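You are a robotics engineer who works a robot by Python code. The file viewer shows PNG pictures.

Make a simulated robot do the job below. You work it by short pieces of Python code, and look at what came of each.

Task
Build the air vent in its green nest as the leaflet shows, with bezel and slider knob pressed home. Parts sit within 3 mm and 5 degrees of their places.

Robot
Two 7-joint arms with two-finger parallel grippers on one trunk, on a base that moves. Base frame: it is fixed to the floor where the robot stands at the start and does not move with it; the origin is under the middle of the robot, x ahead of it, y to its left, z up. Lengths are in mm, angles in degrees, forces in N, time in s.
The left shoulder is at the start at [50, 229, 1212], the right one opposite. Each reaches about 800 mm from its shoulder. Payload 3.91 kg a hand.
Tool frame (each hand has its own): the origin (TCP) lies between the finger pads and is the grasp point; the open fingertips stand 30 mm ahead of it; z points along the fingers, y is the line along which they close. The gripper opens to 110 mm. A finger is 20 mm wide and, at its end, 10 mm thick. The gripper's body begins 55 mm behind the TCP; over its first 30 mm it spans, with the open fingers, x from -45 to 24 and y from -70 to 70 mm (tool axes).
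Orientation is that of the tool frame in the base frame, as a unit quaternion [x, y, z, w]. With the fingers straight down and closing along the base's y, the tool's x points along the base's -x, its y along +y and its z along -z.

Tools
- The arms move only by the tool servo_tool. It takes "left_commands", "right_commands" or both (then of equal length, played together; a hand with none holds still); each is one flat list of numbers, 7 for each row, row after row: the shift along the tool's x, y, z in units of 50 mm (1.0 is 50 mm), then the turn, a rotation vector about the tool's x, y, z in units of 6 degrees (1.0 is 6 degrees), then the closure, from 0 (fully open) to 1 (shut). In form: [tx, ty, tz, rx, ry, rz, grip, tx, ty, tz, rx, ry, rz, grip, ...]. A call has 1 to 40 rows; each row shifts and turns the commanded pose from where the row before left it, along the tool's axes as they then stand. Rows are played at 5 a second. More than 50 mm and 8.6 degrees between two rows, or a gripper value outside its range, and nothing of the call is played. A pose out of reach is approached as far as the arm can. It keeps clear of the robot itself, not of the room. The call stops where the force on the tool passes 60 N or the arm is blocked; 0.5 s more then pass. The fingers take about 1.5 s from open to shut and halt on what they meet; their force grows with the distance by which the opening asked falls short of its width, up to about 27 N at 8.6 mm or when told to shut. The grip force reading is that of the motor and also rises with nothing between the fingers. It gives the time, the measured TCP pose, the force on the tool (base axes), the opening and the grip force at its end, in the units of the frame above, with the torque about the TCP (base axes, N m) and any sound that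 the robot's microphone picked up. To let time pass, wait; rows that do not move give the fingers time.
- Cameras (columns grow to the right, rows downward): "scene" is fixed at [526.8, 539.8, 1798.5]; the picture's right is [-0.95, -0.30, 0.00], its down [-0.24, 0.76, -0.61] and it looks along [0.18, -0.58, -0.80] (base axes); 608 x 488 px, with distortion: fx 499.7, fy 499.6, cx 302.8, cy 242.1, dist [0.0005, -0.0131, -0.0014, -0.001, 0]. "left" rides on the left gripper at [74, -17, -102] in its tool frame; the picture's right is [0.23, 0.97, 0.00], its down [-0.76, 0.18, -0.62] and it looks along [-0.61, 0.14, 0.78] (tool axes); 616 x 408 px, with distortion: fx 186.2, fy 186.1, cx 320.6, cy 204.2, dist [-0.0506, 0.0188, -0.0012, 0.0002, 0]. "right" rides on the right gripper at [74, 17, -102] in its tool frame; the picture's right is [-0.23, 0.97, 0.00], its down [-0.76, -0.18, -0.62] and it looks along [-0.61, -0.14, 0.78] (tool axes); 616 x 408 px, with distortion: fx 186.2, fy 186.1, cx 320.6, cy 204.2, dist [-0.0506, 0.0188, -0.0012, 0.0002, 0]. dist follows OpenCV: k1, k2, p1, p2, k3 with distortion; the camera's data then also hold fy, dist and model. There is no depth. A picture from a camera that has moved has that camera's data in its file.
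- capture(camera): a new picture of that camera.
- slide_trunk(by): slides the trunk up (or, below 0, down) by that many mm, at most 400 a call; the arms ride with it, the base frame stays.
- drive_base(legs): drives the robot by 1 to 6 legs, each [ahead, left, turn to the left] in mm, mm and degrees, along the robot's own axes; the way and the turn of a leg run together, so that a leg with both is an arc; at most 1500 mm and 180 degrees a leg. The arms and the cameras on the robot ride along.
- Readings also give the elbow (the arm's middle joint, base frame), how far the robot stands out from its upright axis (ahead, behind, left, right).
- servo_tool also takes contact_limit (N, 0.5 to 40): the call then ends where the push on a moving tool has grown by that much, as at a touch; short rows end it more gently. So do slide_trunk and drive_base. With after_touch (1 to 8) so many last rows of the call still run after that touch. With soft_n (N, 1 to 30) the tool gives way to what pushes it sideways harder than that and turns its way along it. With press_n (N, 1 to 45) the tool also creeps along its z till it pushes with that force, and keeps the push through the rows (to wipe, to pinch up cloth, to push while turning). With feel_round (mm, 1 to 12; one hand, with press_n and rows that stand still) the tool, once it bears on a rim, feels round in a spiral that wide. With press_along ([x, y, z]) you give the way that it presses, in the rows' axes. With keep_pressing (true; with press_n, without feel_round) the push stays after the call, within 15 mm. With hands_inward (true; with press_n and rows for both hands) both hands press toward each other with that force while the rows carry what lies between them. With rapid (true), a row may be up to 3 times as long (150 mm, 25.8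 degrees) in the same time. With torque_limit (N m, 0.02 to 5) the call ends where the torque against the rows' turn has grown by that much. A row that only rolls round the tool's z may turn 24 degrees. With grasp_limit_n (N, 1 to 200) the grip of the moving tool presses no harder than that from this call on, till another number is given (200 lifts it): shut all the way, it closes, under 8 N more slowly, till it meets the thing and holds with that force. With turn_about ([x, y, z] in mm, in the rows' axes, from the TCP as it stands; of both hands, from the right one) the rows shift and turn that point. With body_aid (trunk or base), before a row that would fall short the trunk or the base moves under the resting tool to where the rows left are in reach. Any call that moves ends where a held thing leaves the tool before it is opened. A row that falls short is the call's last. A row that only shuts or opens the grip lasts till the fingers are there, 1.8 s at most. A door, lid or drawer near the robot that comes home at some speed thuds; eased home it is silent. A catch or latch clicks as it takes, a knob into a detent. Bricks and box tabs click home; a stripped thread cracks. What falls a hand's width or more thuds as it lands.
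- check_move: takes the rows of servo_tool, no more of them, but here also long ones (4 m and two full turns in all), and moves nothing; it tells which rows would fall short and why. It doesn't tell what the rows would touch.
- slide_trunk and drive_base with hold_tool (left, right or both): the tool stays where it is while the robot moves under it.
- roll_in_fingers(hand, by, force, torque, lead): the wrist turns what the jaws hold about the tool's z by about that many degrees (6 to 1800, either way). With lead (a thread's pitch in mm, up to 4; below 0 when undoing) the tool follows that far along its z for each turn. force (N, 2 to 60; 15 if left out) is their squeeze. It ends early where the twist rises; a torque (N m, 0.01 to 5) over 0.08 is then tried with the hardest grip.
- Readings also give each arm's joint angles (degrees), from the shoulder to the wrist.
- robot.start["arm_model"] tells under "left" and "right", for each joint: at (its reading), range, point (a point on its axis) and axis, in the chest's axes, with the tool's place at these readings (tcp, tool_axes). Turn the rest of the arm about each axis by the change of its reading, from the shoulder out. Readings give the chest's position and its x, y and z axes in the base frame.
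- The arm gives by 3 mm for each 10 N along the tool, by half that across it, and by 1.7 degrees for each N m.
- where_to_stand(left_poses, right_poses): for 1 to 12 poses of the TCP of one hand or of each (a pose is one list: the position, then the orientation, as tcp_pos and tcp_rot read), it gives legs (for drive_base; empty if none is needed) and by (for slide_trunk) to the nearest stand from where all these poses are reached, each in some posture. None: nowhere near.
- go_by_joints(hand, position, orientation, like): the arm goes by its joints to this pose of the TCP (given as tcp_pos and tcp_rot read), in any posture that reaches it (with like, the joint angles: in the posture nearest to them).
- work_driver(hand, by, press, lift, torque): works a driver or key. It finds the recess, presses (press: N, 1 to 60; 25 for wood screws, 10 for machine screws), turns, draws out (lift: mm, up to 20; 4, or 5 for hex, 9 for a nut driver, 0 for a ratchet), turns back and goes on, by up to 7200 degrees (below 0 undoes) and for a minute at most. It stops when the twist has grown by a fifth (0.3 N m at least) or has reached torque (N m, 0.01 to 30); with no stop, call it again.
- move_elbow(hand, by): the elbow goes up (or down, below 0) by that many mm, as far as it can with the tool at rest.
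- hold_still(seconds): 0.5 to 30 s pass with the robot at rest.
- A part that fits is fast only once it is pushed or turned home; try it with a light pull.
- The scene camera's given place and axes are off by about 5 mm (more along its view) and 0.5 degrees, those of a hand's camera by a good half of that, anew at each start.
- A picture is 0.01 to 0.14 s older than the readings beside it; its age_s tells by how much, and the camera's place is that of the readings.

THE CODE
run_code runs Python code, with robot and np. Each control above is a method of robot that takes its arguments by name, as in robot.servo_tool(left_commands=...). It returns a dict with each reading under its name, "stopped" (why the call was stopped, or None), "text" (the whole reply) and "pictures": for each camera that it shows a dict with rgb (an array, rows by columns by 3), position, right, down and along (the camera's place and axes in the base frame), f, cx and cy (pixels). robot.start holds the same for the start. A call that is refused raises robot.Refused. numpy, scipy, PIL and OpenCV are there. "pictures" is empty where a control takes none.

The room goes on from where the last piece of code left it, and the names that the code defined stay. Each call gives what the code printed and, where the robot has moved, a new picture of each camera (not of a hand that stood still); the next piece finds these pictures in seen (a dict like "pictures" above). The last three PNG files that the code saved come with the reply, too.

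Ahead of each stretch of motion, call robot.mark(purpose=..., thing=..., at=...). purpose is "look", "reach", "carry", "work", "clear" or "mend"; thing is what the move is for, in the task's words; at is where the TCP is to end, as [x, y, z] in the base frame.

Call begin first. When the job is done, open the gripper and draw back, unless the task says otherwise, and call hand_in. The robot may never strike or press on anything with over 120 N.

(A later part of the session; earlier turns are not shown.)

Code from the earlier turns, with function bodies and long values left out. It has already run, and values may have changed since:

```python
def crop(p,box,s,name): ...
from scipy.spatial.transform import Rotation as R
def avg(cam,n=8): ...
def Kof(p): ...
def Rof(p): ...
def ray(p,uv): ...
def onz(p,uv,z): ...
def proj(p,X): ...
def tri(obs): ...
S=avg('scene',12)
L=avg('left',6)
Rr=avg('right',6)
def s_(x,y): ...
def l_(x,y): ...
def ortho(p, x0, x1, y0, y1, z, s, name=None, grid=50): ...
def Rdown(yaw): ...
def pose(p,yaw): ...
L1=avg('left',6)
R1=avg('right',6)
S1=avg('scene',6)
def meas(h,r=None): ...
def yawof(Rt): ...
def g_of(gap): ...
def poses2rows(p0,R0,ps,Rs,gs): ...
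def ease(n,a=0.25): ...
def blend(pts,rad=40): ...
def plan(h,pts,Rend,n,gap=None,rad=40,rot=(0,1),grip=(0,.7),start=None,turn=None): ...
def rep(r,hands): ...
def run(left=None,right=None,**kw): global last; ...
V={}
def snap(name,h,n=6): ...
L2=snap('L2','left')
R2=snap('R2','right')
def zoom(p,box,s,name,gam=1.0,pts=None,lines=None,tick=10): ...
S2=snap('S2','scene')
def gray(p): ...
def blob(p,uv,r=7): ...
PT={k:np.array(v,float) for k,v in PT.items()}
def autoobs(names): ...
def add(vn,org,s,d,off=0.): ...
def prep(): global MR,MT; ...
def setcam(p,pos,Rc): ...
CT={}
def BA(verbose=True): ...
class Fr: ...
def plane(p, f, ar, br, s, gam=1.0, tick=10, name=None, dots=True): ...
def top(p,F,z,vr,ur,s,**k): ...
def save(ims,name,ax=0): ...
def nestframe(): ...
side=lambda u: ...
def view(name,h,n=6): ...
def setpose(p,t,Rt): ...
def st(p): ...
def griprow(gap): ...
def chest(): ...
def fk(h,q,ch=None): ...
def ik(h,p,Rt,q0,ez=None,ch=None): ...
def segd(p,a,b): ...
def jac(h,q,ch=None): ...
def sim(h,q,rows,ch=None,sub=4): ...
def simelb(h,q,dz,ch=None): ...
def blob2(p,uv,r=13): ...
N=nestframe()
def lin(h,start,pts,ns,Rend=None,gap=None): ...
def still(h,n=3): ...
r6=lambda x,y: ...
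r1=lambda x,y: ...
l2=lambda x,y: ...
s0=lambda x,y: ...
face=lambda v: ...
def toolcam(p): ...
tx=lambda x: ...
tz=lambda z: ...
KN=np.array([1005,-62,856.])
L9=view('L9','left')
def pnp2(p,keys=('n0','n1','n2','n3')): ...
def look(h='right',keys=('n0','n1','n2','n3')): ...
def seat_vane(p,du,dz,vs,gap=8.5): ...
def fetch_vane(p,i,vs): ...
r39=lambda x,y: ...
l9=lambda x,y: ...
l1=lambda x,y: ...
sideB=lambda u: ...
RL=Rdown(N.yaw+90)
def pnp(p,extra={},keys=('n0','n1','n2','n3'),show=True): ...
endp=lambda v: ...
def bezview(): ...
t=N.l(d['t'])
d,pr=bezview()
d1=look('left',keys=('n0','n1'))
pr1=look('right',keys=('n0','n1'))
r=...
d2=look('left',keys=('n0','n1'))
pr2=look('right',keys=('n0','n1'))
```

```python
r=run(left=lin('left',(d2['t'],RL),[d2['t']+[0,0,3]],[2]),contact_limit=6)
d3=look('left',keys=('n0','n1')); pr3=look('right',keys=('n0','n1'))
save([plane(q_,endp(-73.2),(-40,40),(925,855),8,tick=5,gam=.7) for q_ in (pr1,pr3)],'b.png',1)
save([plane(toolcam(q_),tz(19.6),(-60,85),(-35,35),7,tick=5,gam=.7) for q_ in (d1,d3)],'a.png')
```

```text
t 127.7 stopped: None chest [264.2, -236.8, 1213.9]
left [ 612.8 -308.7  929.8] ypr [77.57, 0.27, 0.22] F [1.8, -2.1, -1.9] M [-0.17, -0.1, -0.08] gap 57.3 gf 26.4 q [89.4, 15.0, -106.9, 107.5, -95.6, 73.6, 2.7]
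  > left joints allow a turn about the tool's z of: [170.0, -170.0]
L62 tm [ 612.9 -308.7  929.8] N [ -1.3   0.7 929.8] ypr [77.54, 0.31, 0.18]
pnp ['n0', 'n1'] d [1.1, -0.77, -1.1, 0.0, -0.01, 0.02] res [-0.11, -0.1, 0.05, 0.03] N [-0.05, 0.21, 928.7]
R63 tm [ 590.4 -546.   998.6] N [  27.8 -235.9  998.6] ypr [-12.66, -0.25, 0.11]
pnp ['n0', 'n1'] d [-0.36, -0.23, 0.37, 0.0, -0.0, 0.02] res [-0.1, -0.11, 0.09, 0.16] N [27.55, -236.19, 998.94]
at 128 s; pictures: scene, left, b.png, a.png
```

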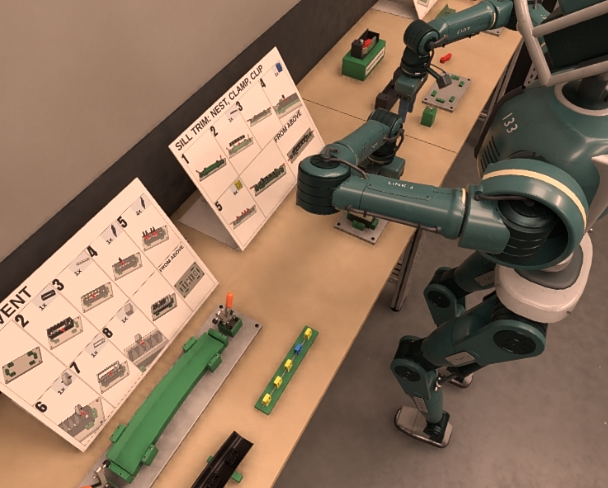

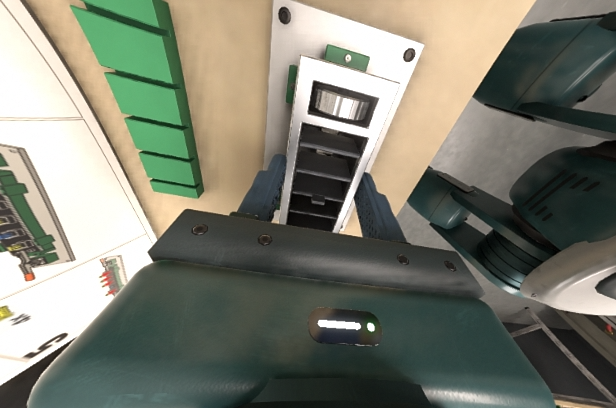

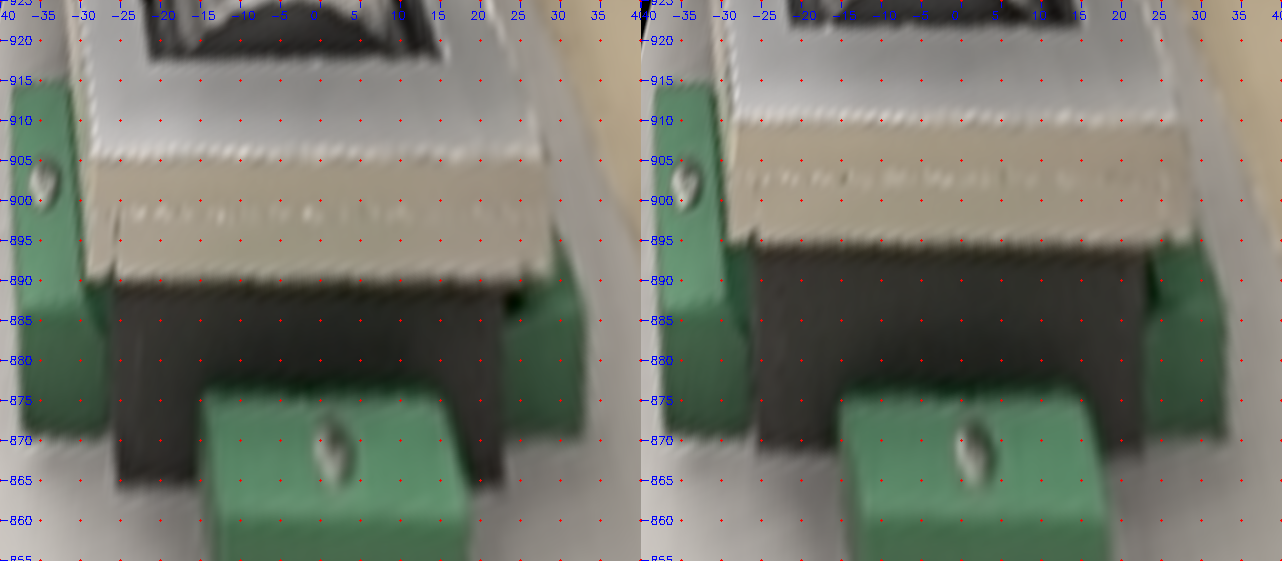

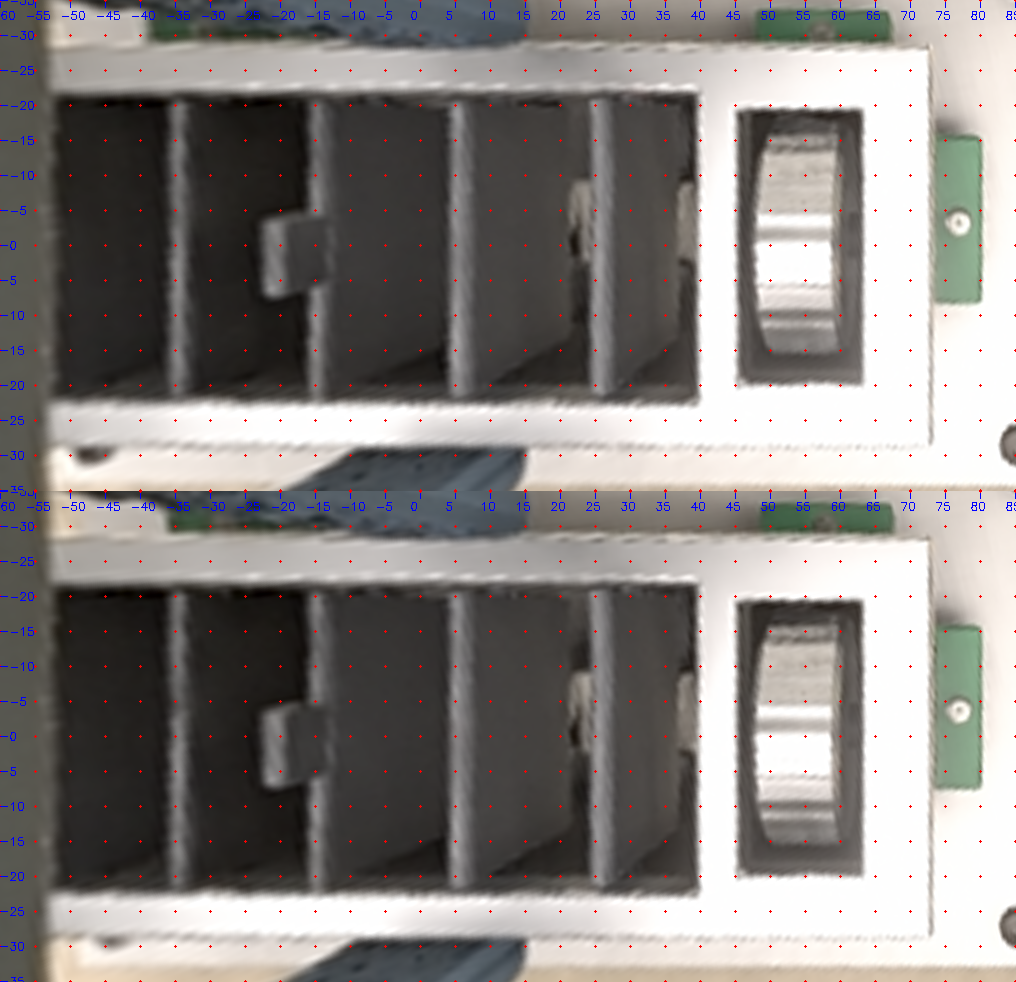

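```python
r=run(left=lin('left',(d3['t'],RL),[d3['t']+[0,0,-6]],[3]),contact_limit=8)
robot.mark(purpose='clear',thing='bezel',at=list(N.w([0,0,975])))
r=run(left=griprow(74))
d4=look('left',keys=('n0','n1'))
zoom(L1,(400,100,616,330),6,'a.png',1)
zoom(V['La'],(430,190,616,360),7,'b.png',1)
zoom(V['R33'],(480,190,616,330),8,'c.png',1)
```

```text
t 128.7 stopped: None chest [264.0, -236.7, 1214.0]
left [ 614.9 -308.7  925.4] ypr [77.41, 0.07, -0.09] F [1.3, 0.2, 4.3] M [-0.13, -0.18, -0.07] gap 57.3 gf 26.8 q [89.0, 14.8, -107.3, 107.3, -96.3, 73.4, 3.0]
  > left joints allow a turn about the tool's z of: [170.0, -170.0]
t 129.9 stopped: None chest [263.9, -236.6, 1213.9]
left [ 614.8 -308.6  925.4] ypr [77.41, 0.14, -0.18] F [0.3, -0.8, 0.0] M [0.02, -0.01, -0.01] gap 74.2 gf 0.0 q [89.1, 14.8, -107.3, 107.3, -96.3, 73.4, 3.0]
  > left_mean force: [0.06, -0.33, -0.14]
  > right_mean force: [-0.01, -0.08, 0.0]
  > left joints allow a turn about the tool's z of: [170.0, -170.0]
L64 tm [ 613.7 -308.6  925.3] N [ -0.6   1.  925.3] ypr [77.46, 0.12, -0.14]
pnp ['n0', 'n1'] d [-0.02, -1.01, -0.4, -0.0, 0.0, 0.03] res [-0.01, -0.16, 0.01, 0.09] N [-0.37, 0.02, 924.87]
at 130 s; pictures: scene, left, a.png, b.png, c.png
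```

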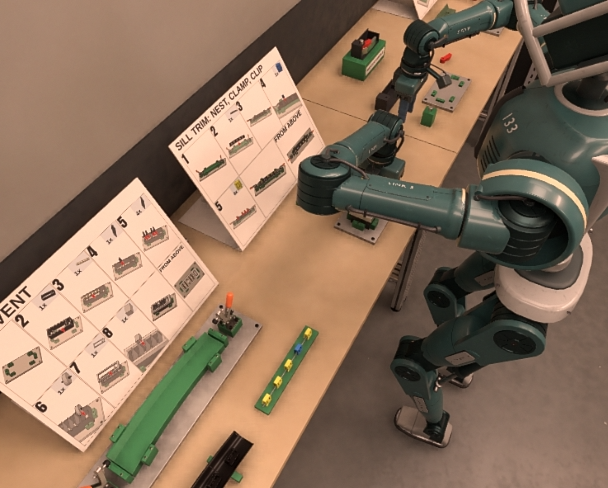

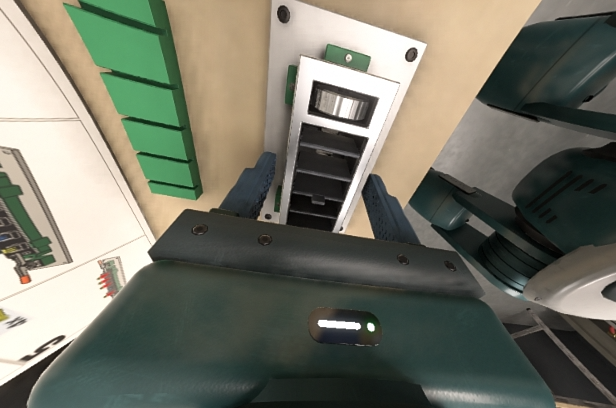

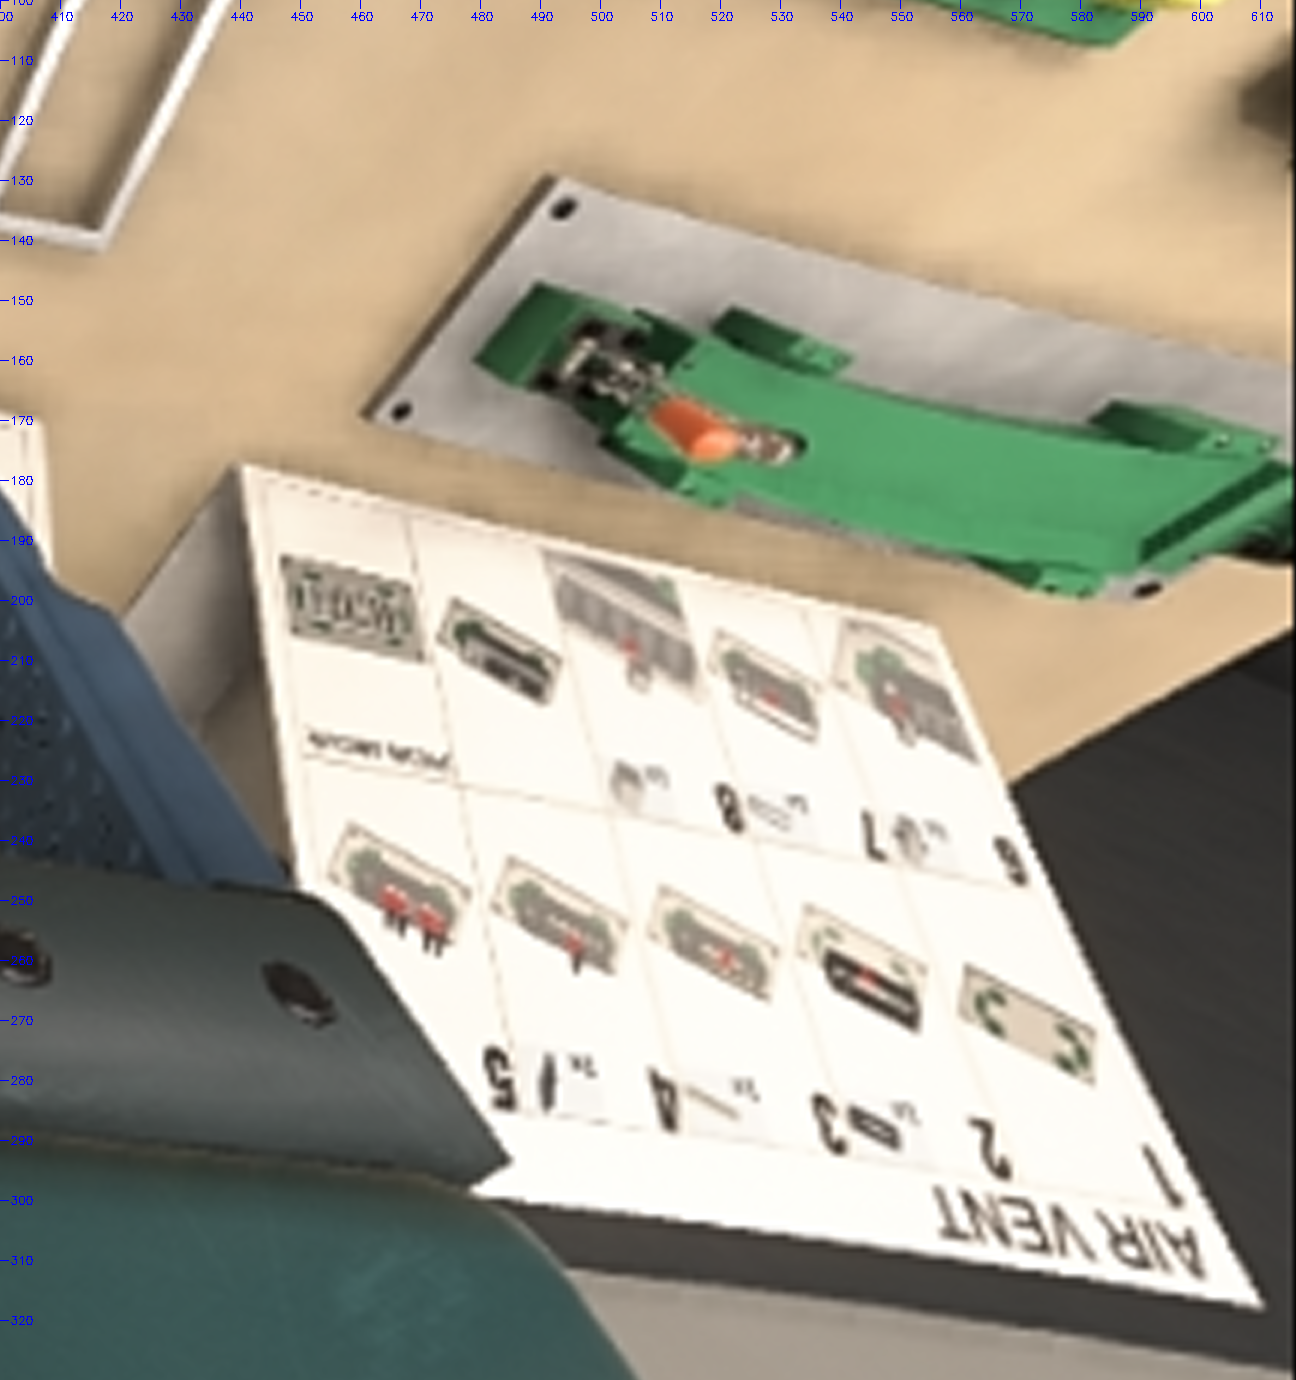

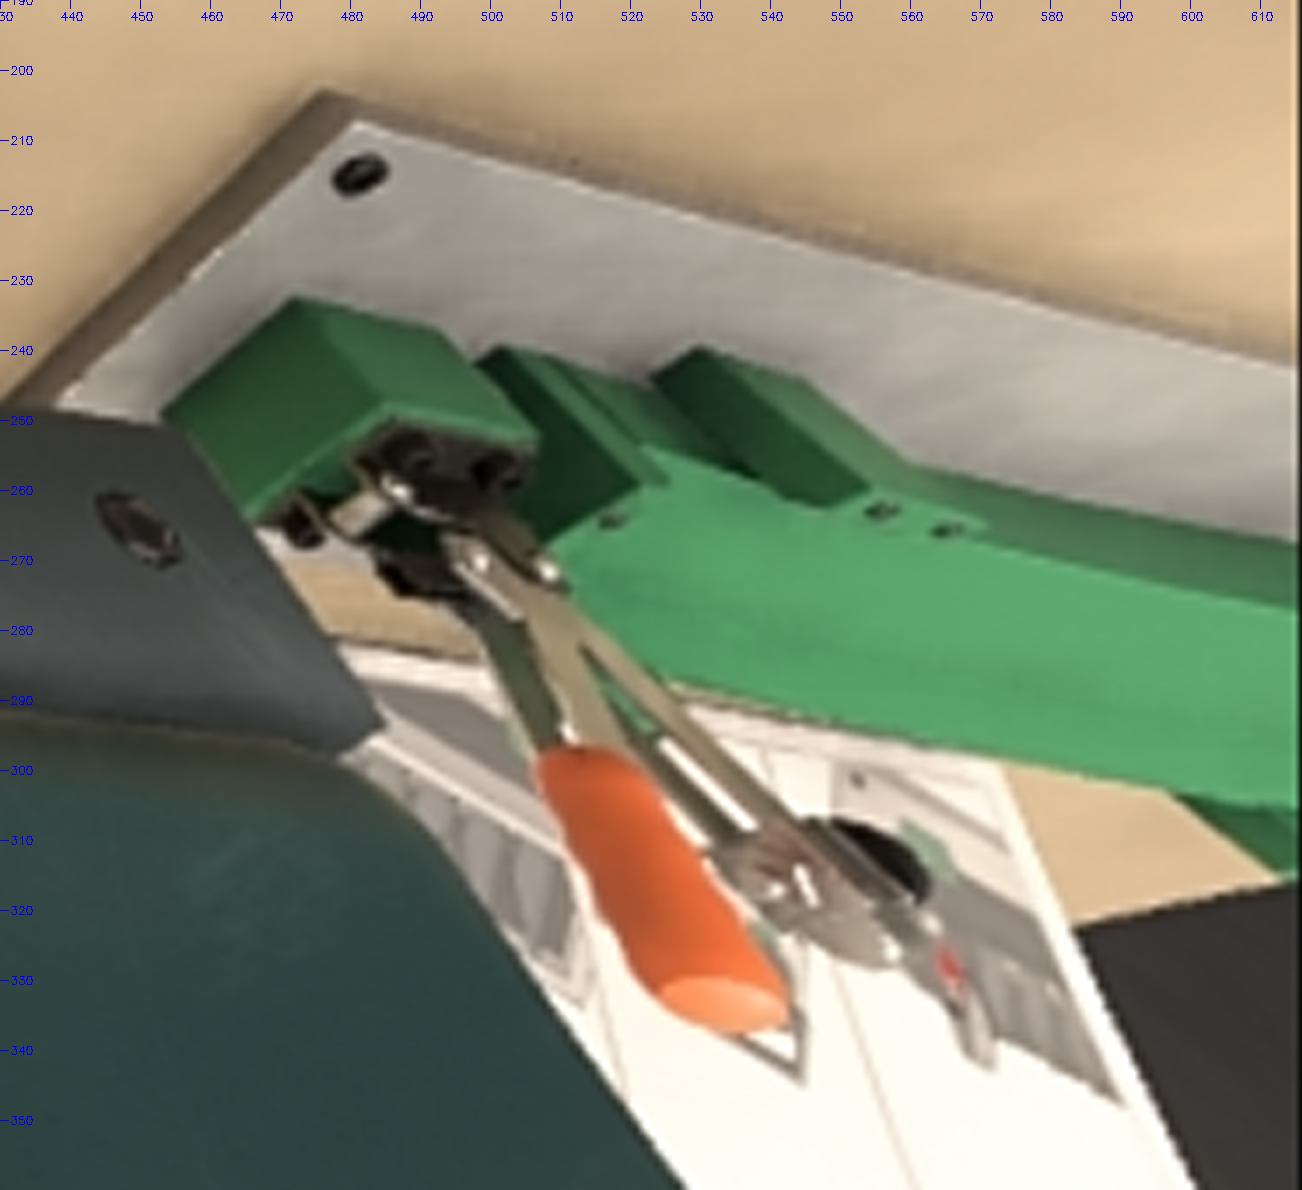

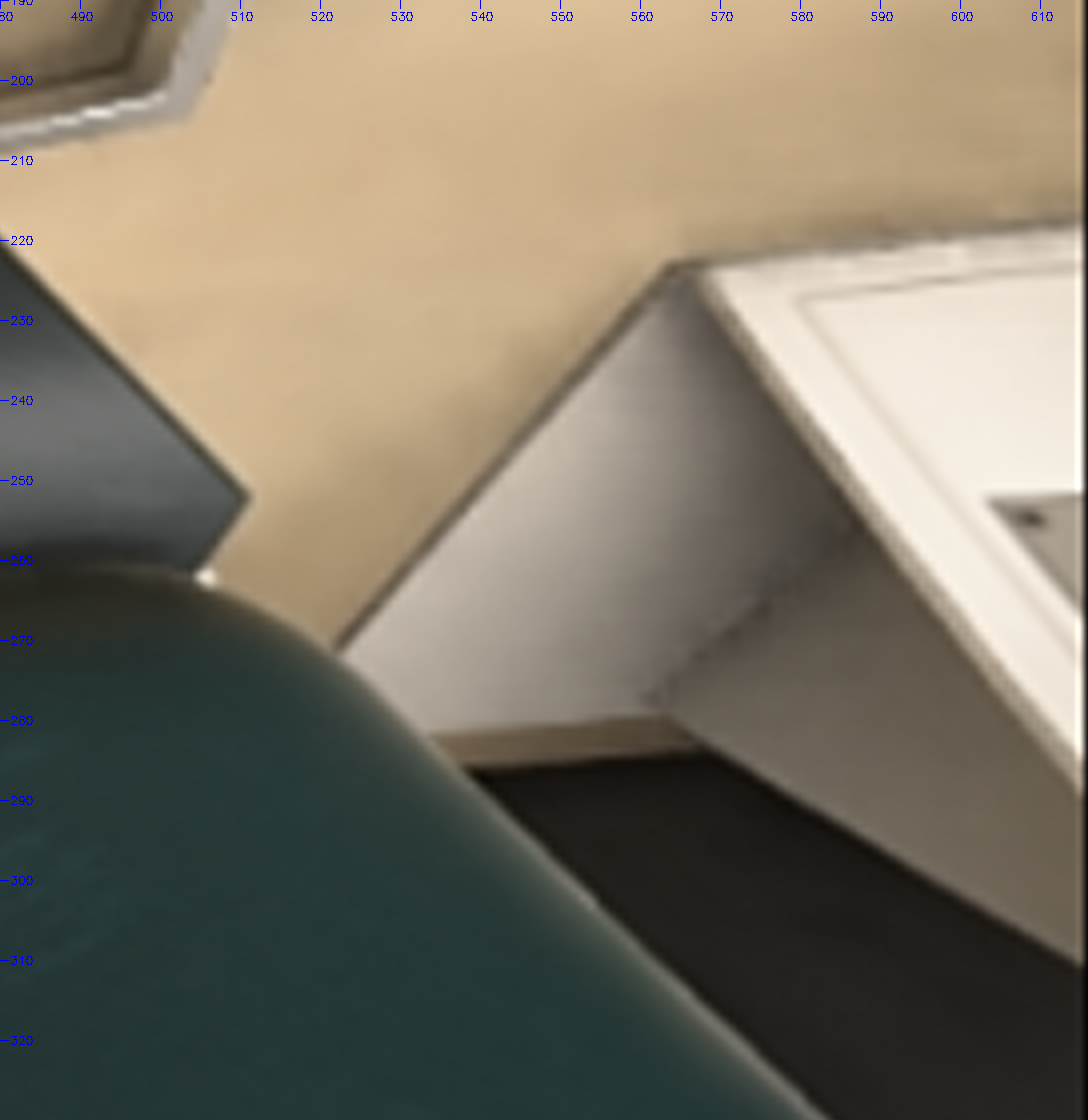

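```python
La=V['La'];R33=V['R33']
T=lambda *o:(lambda z:(N.l(z[0]),z[1]))(tri(o))
print('handle top',T((La,(430+725/7,190+1005/7)),(L1,(400+713/6,100+443/6)),(S,(229.3,293.5))))
print('clamp arm top',T((La,(430+870/7,190+950/7)),(L1,(400+775/6,100+450/6))))
print('vent leaflet BR',T((R33,(480+700/8,190+268/8)),(L1,(400+240/6,100+464/6)),(S,(218.2,283))))
print('vent leaflet BL',T((L1,(400+938/6,100+628/6)),(S,(83.3,451.7))))
def onv(p,uv,v):
    d=N.R.inv().apply(ray(p,uv)[0]); o=N.l(p['position']); return o+d*(v-o[1])/d[1]
print('sill BL',N.l(onz(S,[(242,251)],853)),N.l(onz(L9,[(231,150)],853)),'base back',N.l(onz(S,[(177.5,220.5)],852)))
print('vent TR',onv(S,(136.8,177),380),'sill TL',onv(S,(167.5,145.2),276))
for k,q_ in V.items():
    if q_['hand']!='scene' and (KN-q_['position'])@q_['along']>100:
        print(k,proj(q_,KN)[0],end='; ')
```

```text
handle top (array([114.4, 435.2, 965.1]), [array([-0.5, -0.6]), array([0.1, 0.4]), array([0.3, 0.1])])
clamp arm top (array([113.1, 470.1, 956.3]), [array([-0., -0.]), array([ 0., -0.])])
vent leaflet BR (array([204.2, 374.3, 852.6]), [array([0.1, 0. ]), array([-0. , -0.1]), array([-0.1, -0. ])])
vent leaflet BL (array([203. , 792.8, 855.4]), [array([ 0.1, -0.2]), array([-0.2, -0.1])])
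sill BL [[207.4 273.3 853. ]] [[208.9 274.4 853. ]] base back [[399.3 273.5 852. ]]
vent TR [ 343.9  380.  1123.3] sill TL [ 355.7  276.  1117.4]
L0 [270.7 252.9]; R0 [423.7 294.4]; L1 [402.8 208.5]; R1 [597.2 221.1]; R9 [771.  187.5]; L5 [115.4 267.7]; L6 [ 93.  290.8]; L7 [ 92.6 291.4]; L8 [117.3 267.7]; L9 [217.3 211.4]; R10 [637.8 210.5]; R11 [704.5 230.9]; R12 [511.7 267.9]; R13 [514.6 270.4]; R14 [525.5 283.5]; R15 [525.6 283.6]; R16 [623.3 218.7]; R17 [650.3 234. ]; R18 [536.6 265.1]; R19 [533.5 265.5]; R20 [539.1 269.4]; R21 [539.4 269.9]; R22 [551.4 281.4]; R23 [551.4 281.4]; R24 [583.8 222.6]; R25 [612.4 238.8]; R26 [523.5 268.1]; R27 [526.6 271.1]; R28 [539.6 284.5]; R29 [539.8 284.6]; R30 [554.8 225.1]; R31 [574.1 241.4]; R32 [500.6 270. ]; R33 [502.  272.1]; R34 [513.1 286.3]; R35 [513.9 286.3]; R36 [527.2 231.1]; R37 [543.5 242.1]; R38 [490.4 271.3]; R39 [491.1 272.8]; R40 [492.  273.9]; R41 [500.6 285.7]; R42 [500.5 285.8]; R43 [820.2 204.7]; R44 [917.1 219.8]; R45 [555.5 264.1]; R46 [568.3 274.8]; R47 [568.3 274.6]; R48 [669.7 221.9]; La [332.8 299.3]; Lb [335.1 318.3]; L49 [123.7 269.7]; L50 [111.  275.8]; R51 [671.3 222.1]; L52 [110.1 278.1]; R53 [671.4 222.2]; L54 [110.2 278.3]; R55 [671.3 222.2]; L56 [108.1 282.1]; R57 [671.6 222.1]; L58 [108.4 281. ]; R59 [670.  222.3]; L60 [107.8 282.1]; R61 [671.3 221.8]; L62 [109.4 280.5]; R63 [671.5 221.7]; L64 [109.2 281.2];
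at 130 s; pictures: none, as the robot has not moved
```

```python
def Rn(yaw=0,pitch=0,roll=0):  # in the bench frame: pitch>0 swings the fingers away from the robot, roll>0 to its left
    return N.R*R.from_euler('x',roll,degrees=True)*R.from_euler('y',-pitch,degrees=True)*Rdown(yaw)
tg=N.w([185,324,965])
rows=plan('left',[d4['t']+[0,0,60],N.w([110,290,1000]),tg],Rn(0,25),18,start=st(d4),rot=(.12,.92),gap=50,grip=(.2,.9),rad=40)
c_=robot.check_move(left_commands=rows)['text'];print(c_); assert c_.startswith('every')
robot.mark(purpose='reach',thing='slider knob',at=list(tg))
r=run(left=rows)
K1=view('K1','left',10)
u=proj(K1,KN)[0].astype(int);zoom(K1,(u[0]-50,u[1]-45,u[0]+50,u[1]+35),12,'b.png',.8)
```

```text
every row is in reach
t 133.8 stopped: None chest [264.1, -236.3, 1214.7]
left [864.5 -31.5 962.2] ypr [-12.31, -24.53, -0.14] F [1.0, -0.4, -0.1] M [0.04, 0.01, 0.02] gap 52.1 gf 0.1 q [98.6, 58.2, -116.0, 97.2, -106.0, 52.4, -134.0]
  > left joints allow a turn about the tool's z of: [40.0, -310.0]
K1 tm [864.1 -30.9 962.3] N [184.2 326.1 962.3] ypr [-12.31, -24.46, -0.15]
at 134 s; pictures: scene, left, b.png
```

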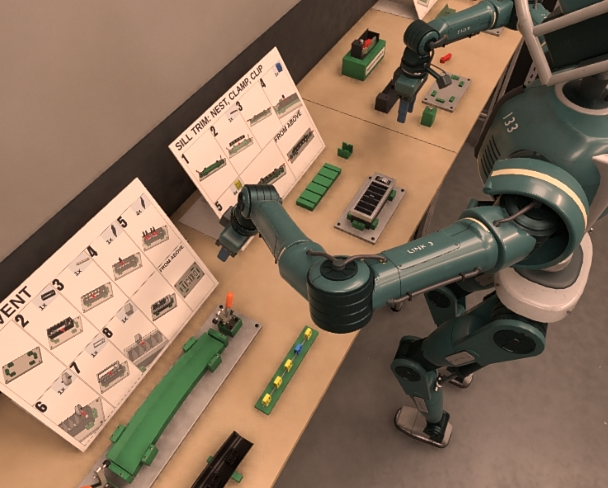

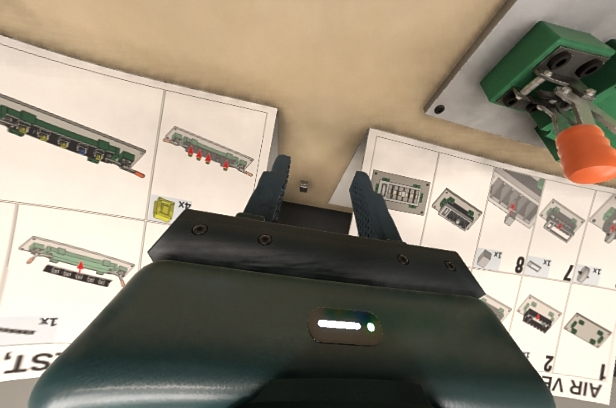

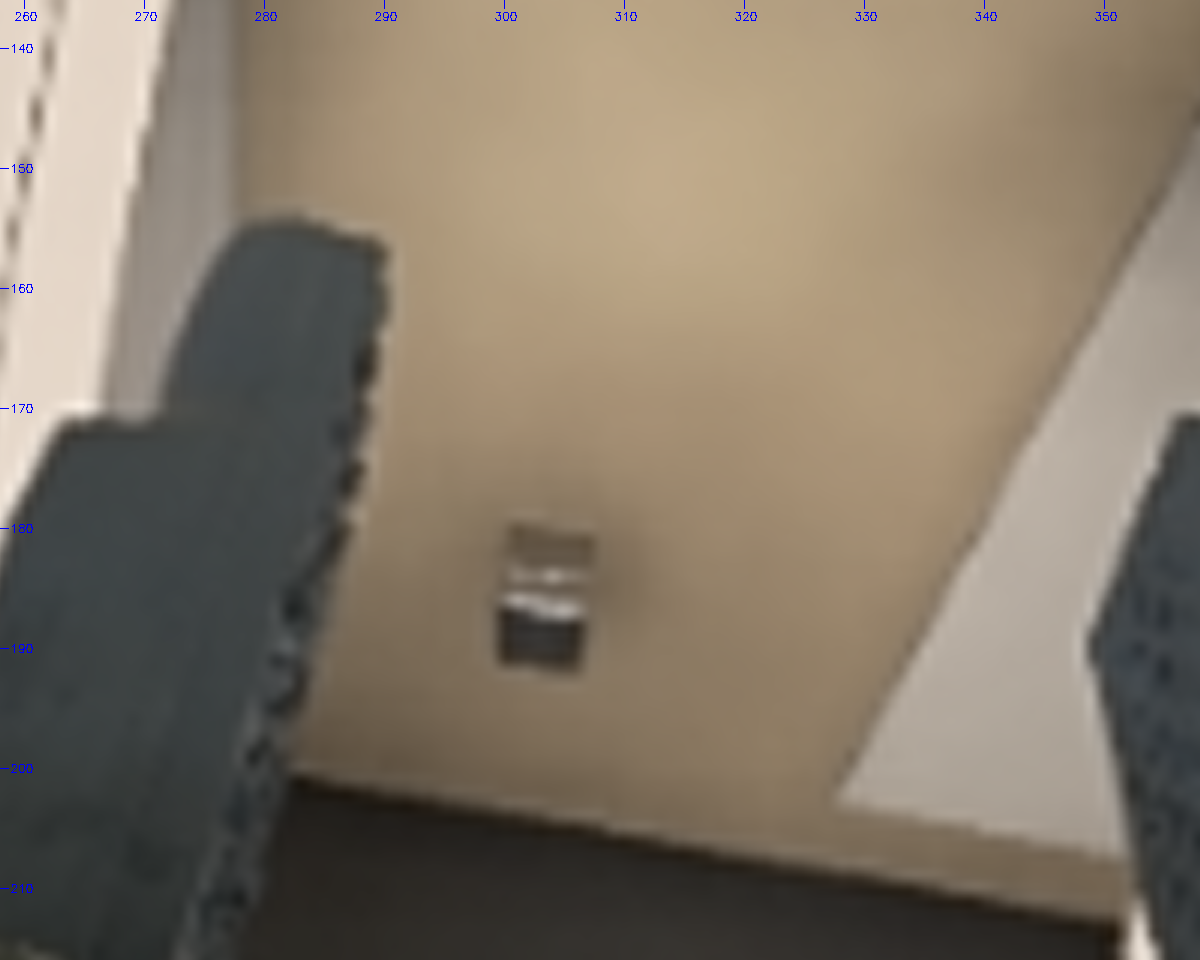

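```python
k1=lambda x,y:(u[0]-50+x/12,u[1]-45+y/12)
print('near bottom',N.l(onz(K1,[k1(510,523),k1(597,533)],849)))
for z in (861,863,865): print(z,N.l(onz(K1,[k1(502,596),k1(586,606),k1(498,665),k1(583,675)],z)).tolist())
print('vent base back corner',N.l(onz(K1,[k1(838,800)],851)),'table back',N.l(onz(K1,[k1(600,828)],849)))
print('s0',blob2(K1,proj(K1,PT['s1'])[0])-proj(K1,PT['s1'])[0])
sl=np.arctan2(270,143)
lf=lambda a,b:N.w(np.c_[204+b*np.cos(sl),a,853+b*np.sin(sl)])
plane(K1,lf,(720,360),(290,-5),3.6,tick=50,dots=False,name='a.png')
zoom(K1,(200,90,420,260),6,'b.png',.8)
Sx=view('Sx','scene');zoom(Sx,(190,160,320,300),9,'c.png',.7)
```

```text
near bottom [[337.  312.3 849. ]
 [335.3 324.4 849. ]]
861 [[337.14887954027574, 312.93630695792416, 861.0], [335.60675931932207, 324.4404576098208, 861.0], [355.70563933811786, 314.3716274631518, 861.0], [354.03739732662547, 326.6319317949731, 861.0]]
863 [[333.9734571269908, 312.88450377908913, 863.0], [332.4500106533683, 324.2493490774773, 863.0], [352.30551055042673, 314.3024437895346, 863.0], [350.65746951249446, 326.4142863982139, 863.0]]
865 [[330.798034713706, 312.8327006002541, 865.0], [329.2932619874145, 324.05824054513386, 865.0], [348.90538176273583, 314.2332601159174, 865.0], [347.27754169836345, 326.19664100145474, 865.0]]
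vent base back corner [[395.6 374.2 851. ]] table back [[425.1 338.2 849. ]]
s0 [-0.1  1.3]
at 134 s; pictures: a.png, b.png, c.png
```

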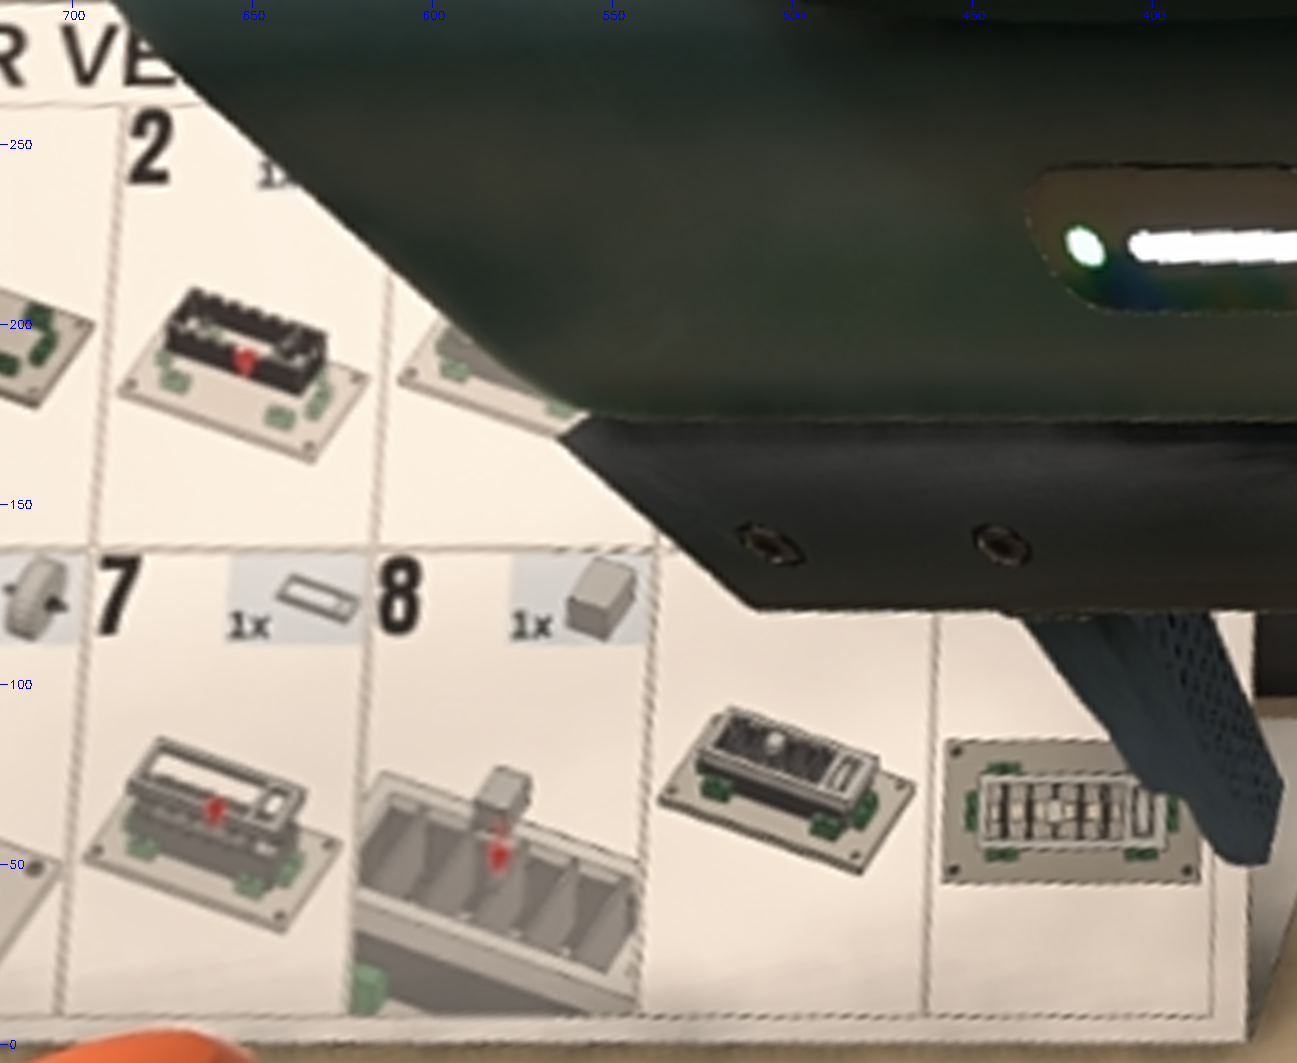

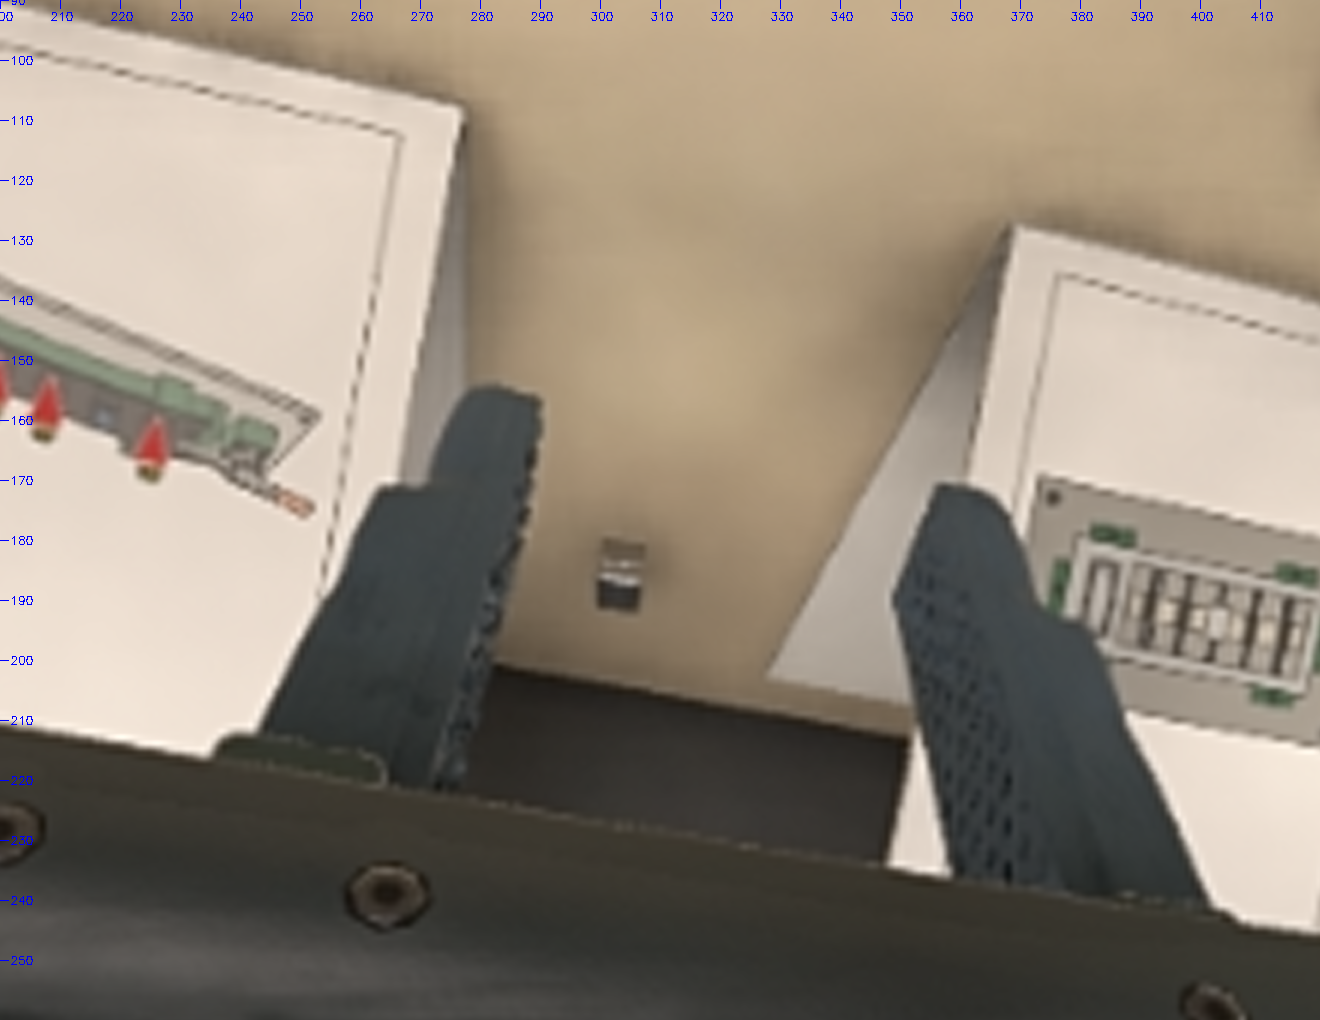

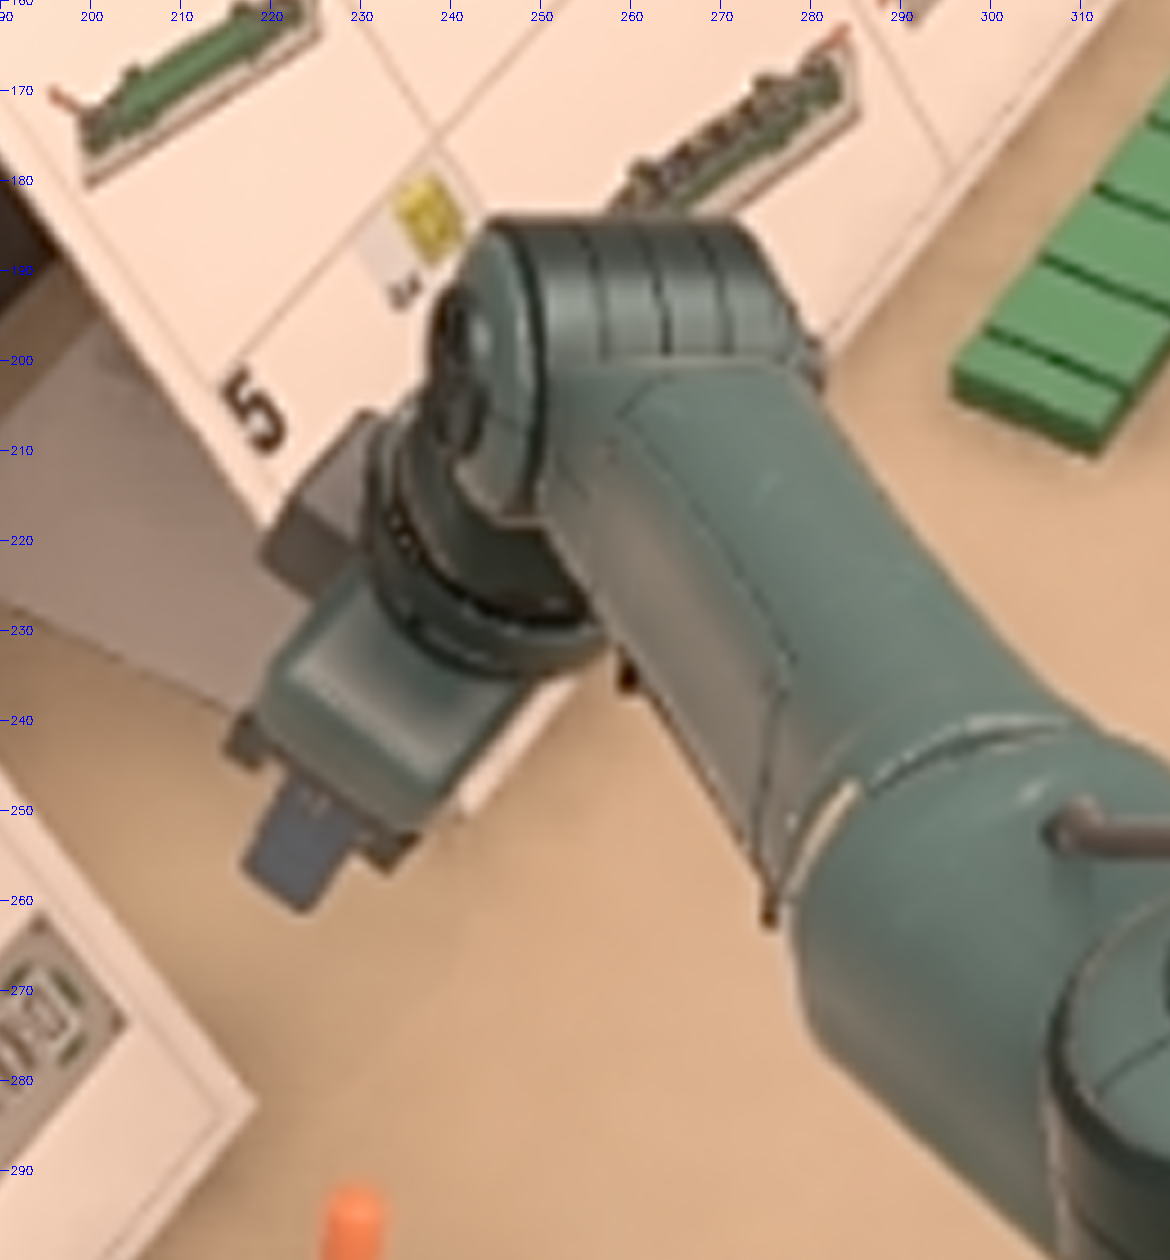

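```python
for q_ in (S1,S2):
    for k in ('position','right','down','along'): q_[k]=S[k]
def boxl(lo,hi,Rb=None,c=None):
    x0,y0,z0=lo;x1,y1,z1=hi
    Ls=[[(x0,y0,z),(x1,y0,z),(x1,y1,z),(x0,y1,z),(x0,y0,z)] for z in (z0,z1)]+[[(x,y,z0),(x,y,z1)] for x in (x0,x1) for y in (y0,y1)]
    return [np.array(l,float) if Rb is None else Rb.apply(l)+c for l in Ls]
def wire(h): return boxl((-45,-62,-70),(24,62,-55))+boxl((-45,-70,-125),(24,70,-70))+boxl((-21,-21,-23),(21,21,0),CT[h]['Rc'],MT[h])
def gz(sc,p,s=8,w=75,lines=True):
    c=proj(sc,p['t']+p['R'].apply([0,0,-85]))[0].astype(int)
    return zoom(sc,(c[0]-w,c[1]-w,c[0]+w,c[1]+w),s,None,.6,lines=[p['R'].apply(l)+p['t'] for l in wire(p['hand'])] if lines else None)
save([gz(S,L,4.5,85,False),gz(S,L,4.5,85)],'a.png',1)
save([gz(S2,L2,7,55,False),gz(S2,L2,7,55)],'b.png',1)
save([np.hstack([gz(S,Rr,6,55),gz(S1,R1,6,55)]),np.hstack([gz(Sx,pr3,6,55),gz(S2,R2,6,55)])],'c.png')
```

```text
at 134 s; pictures: a.png, b.png, c.png
```

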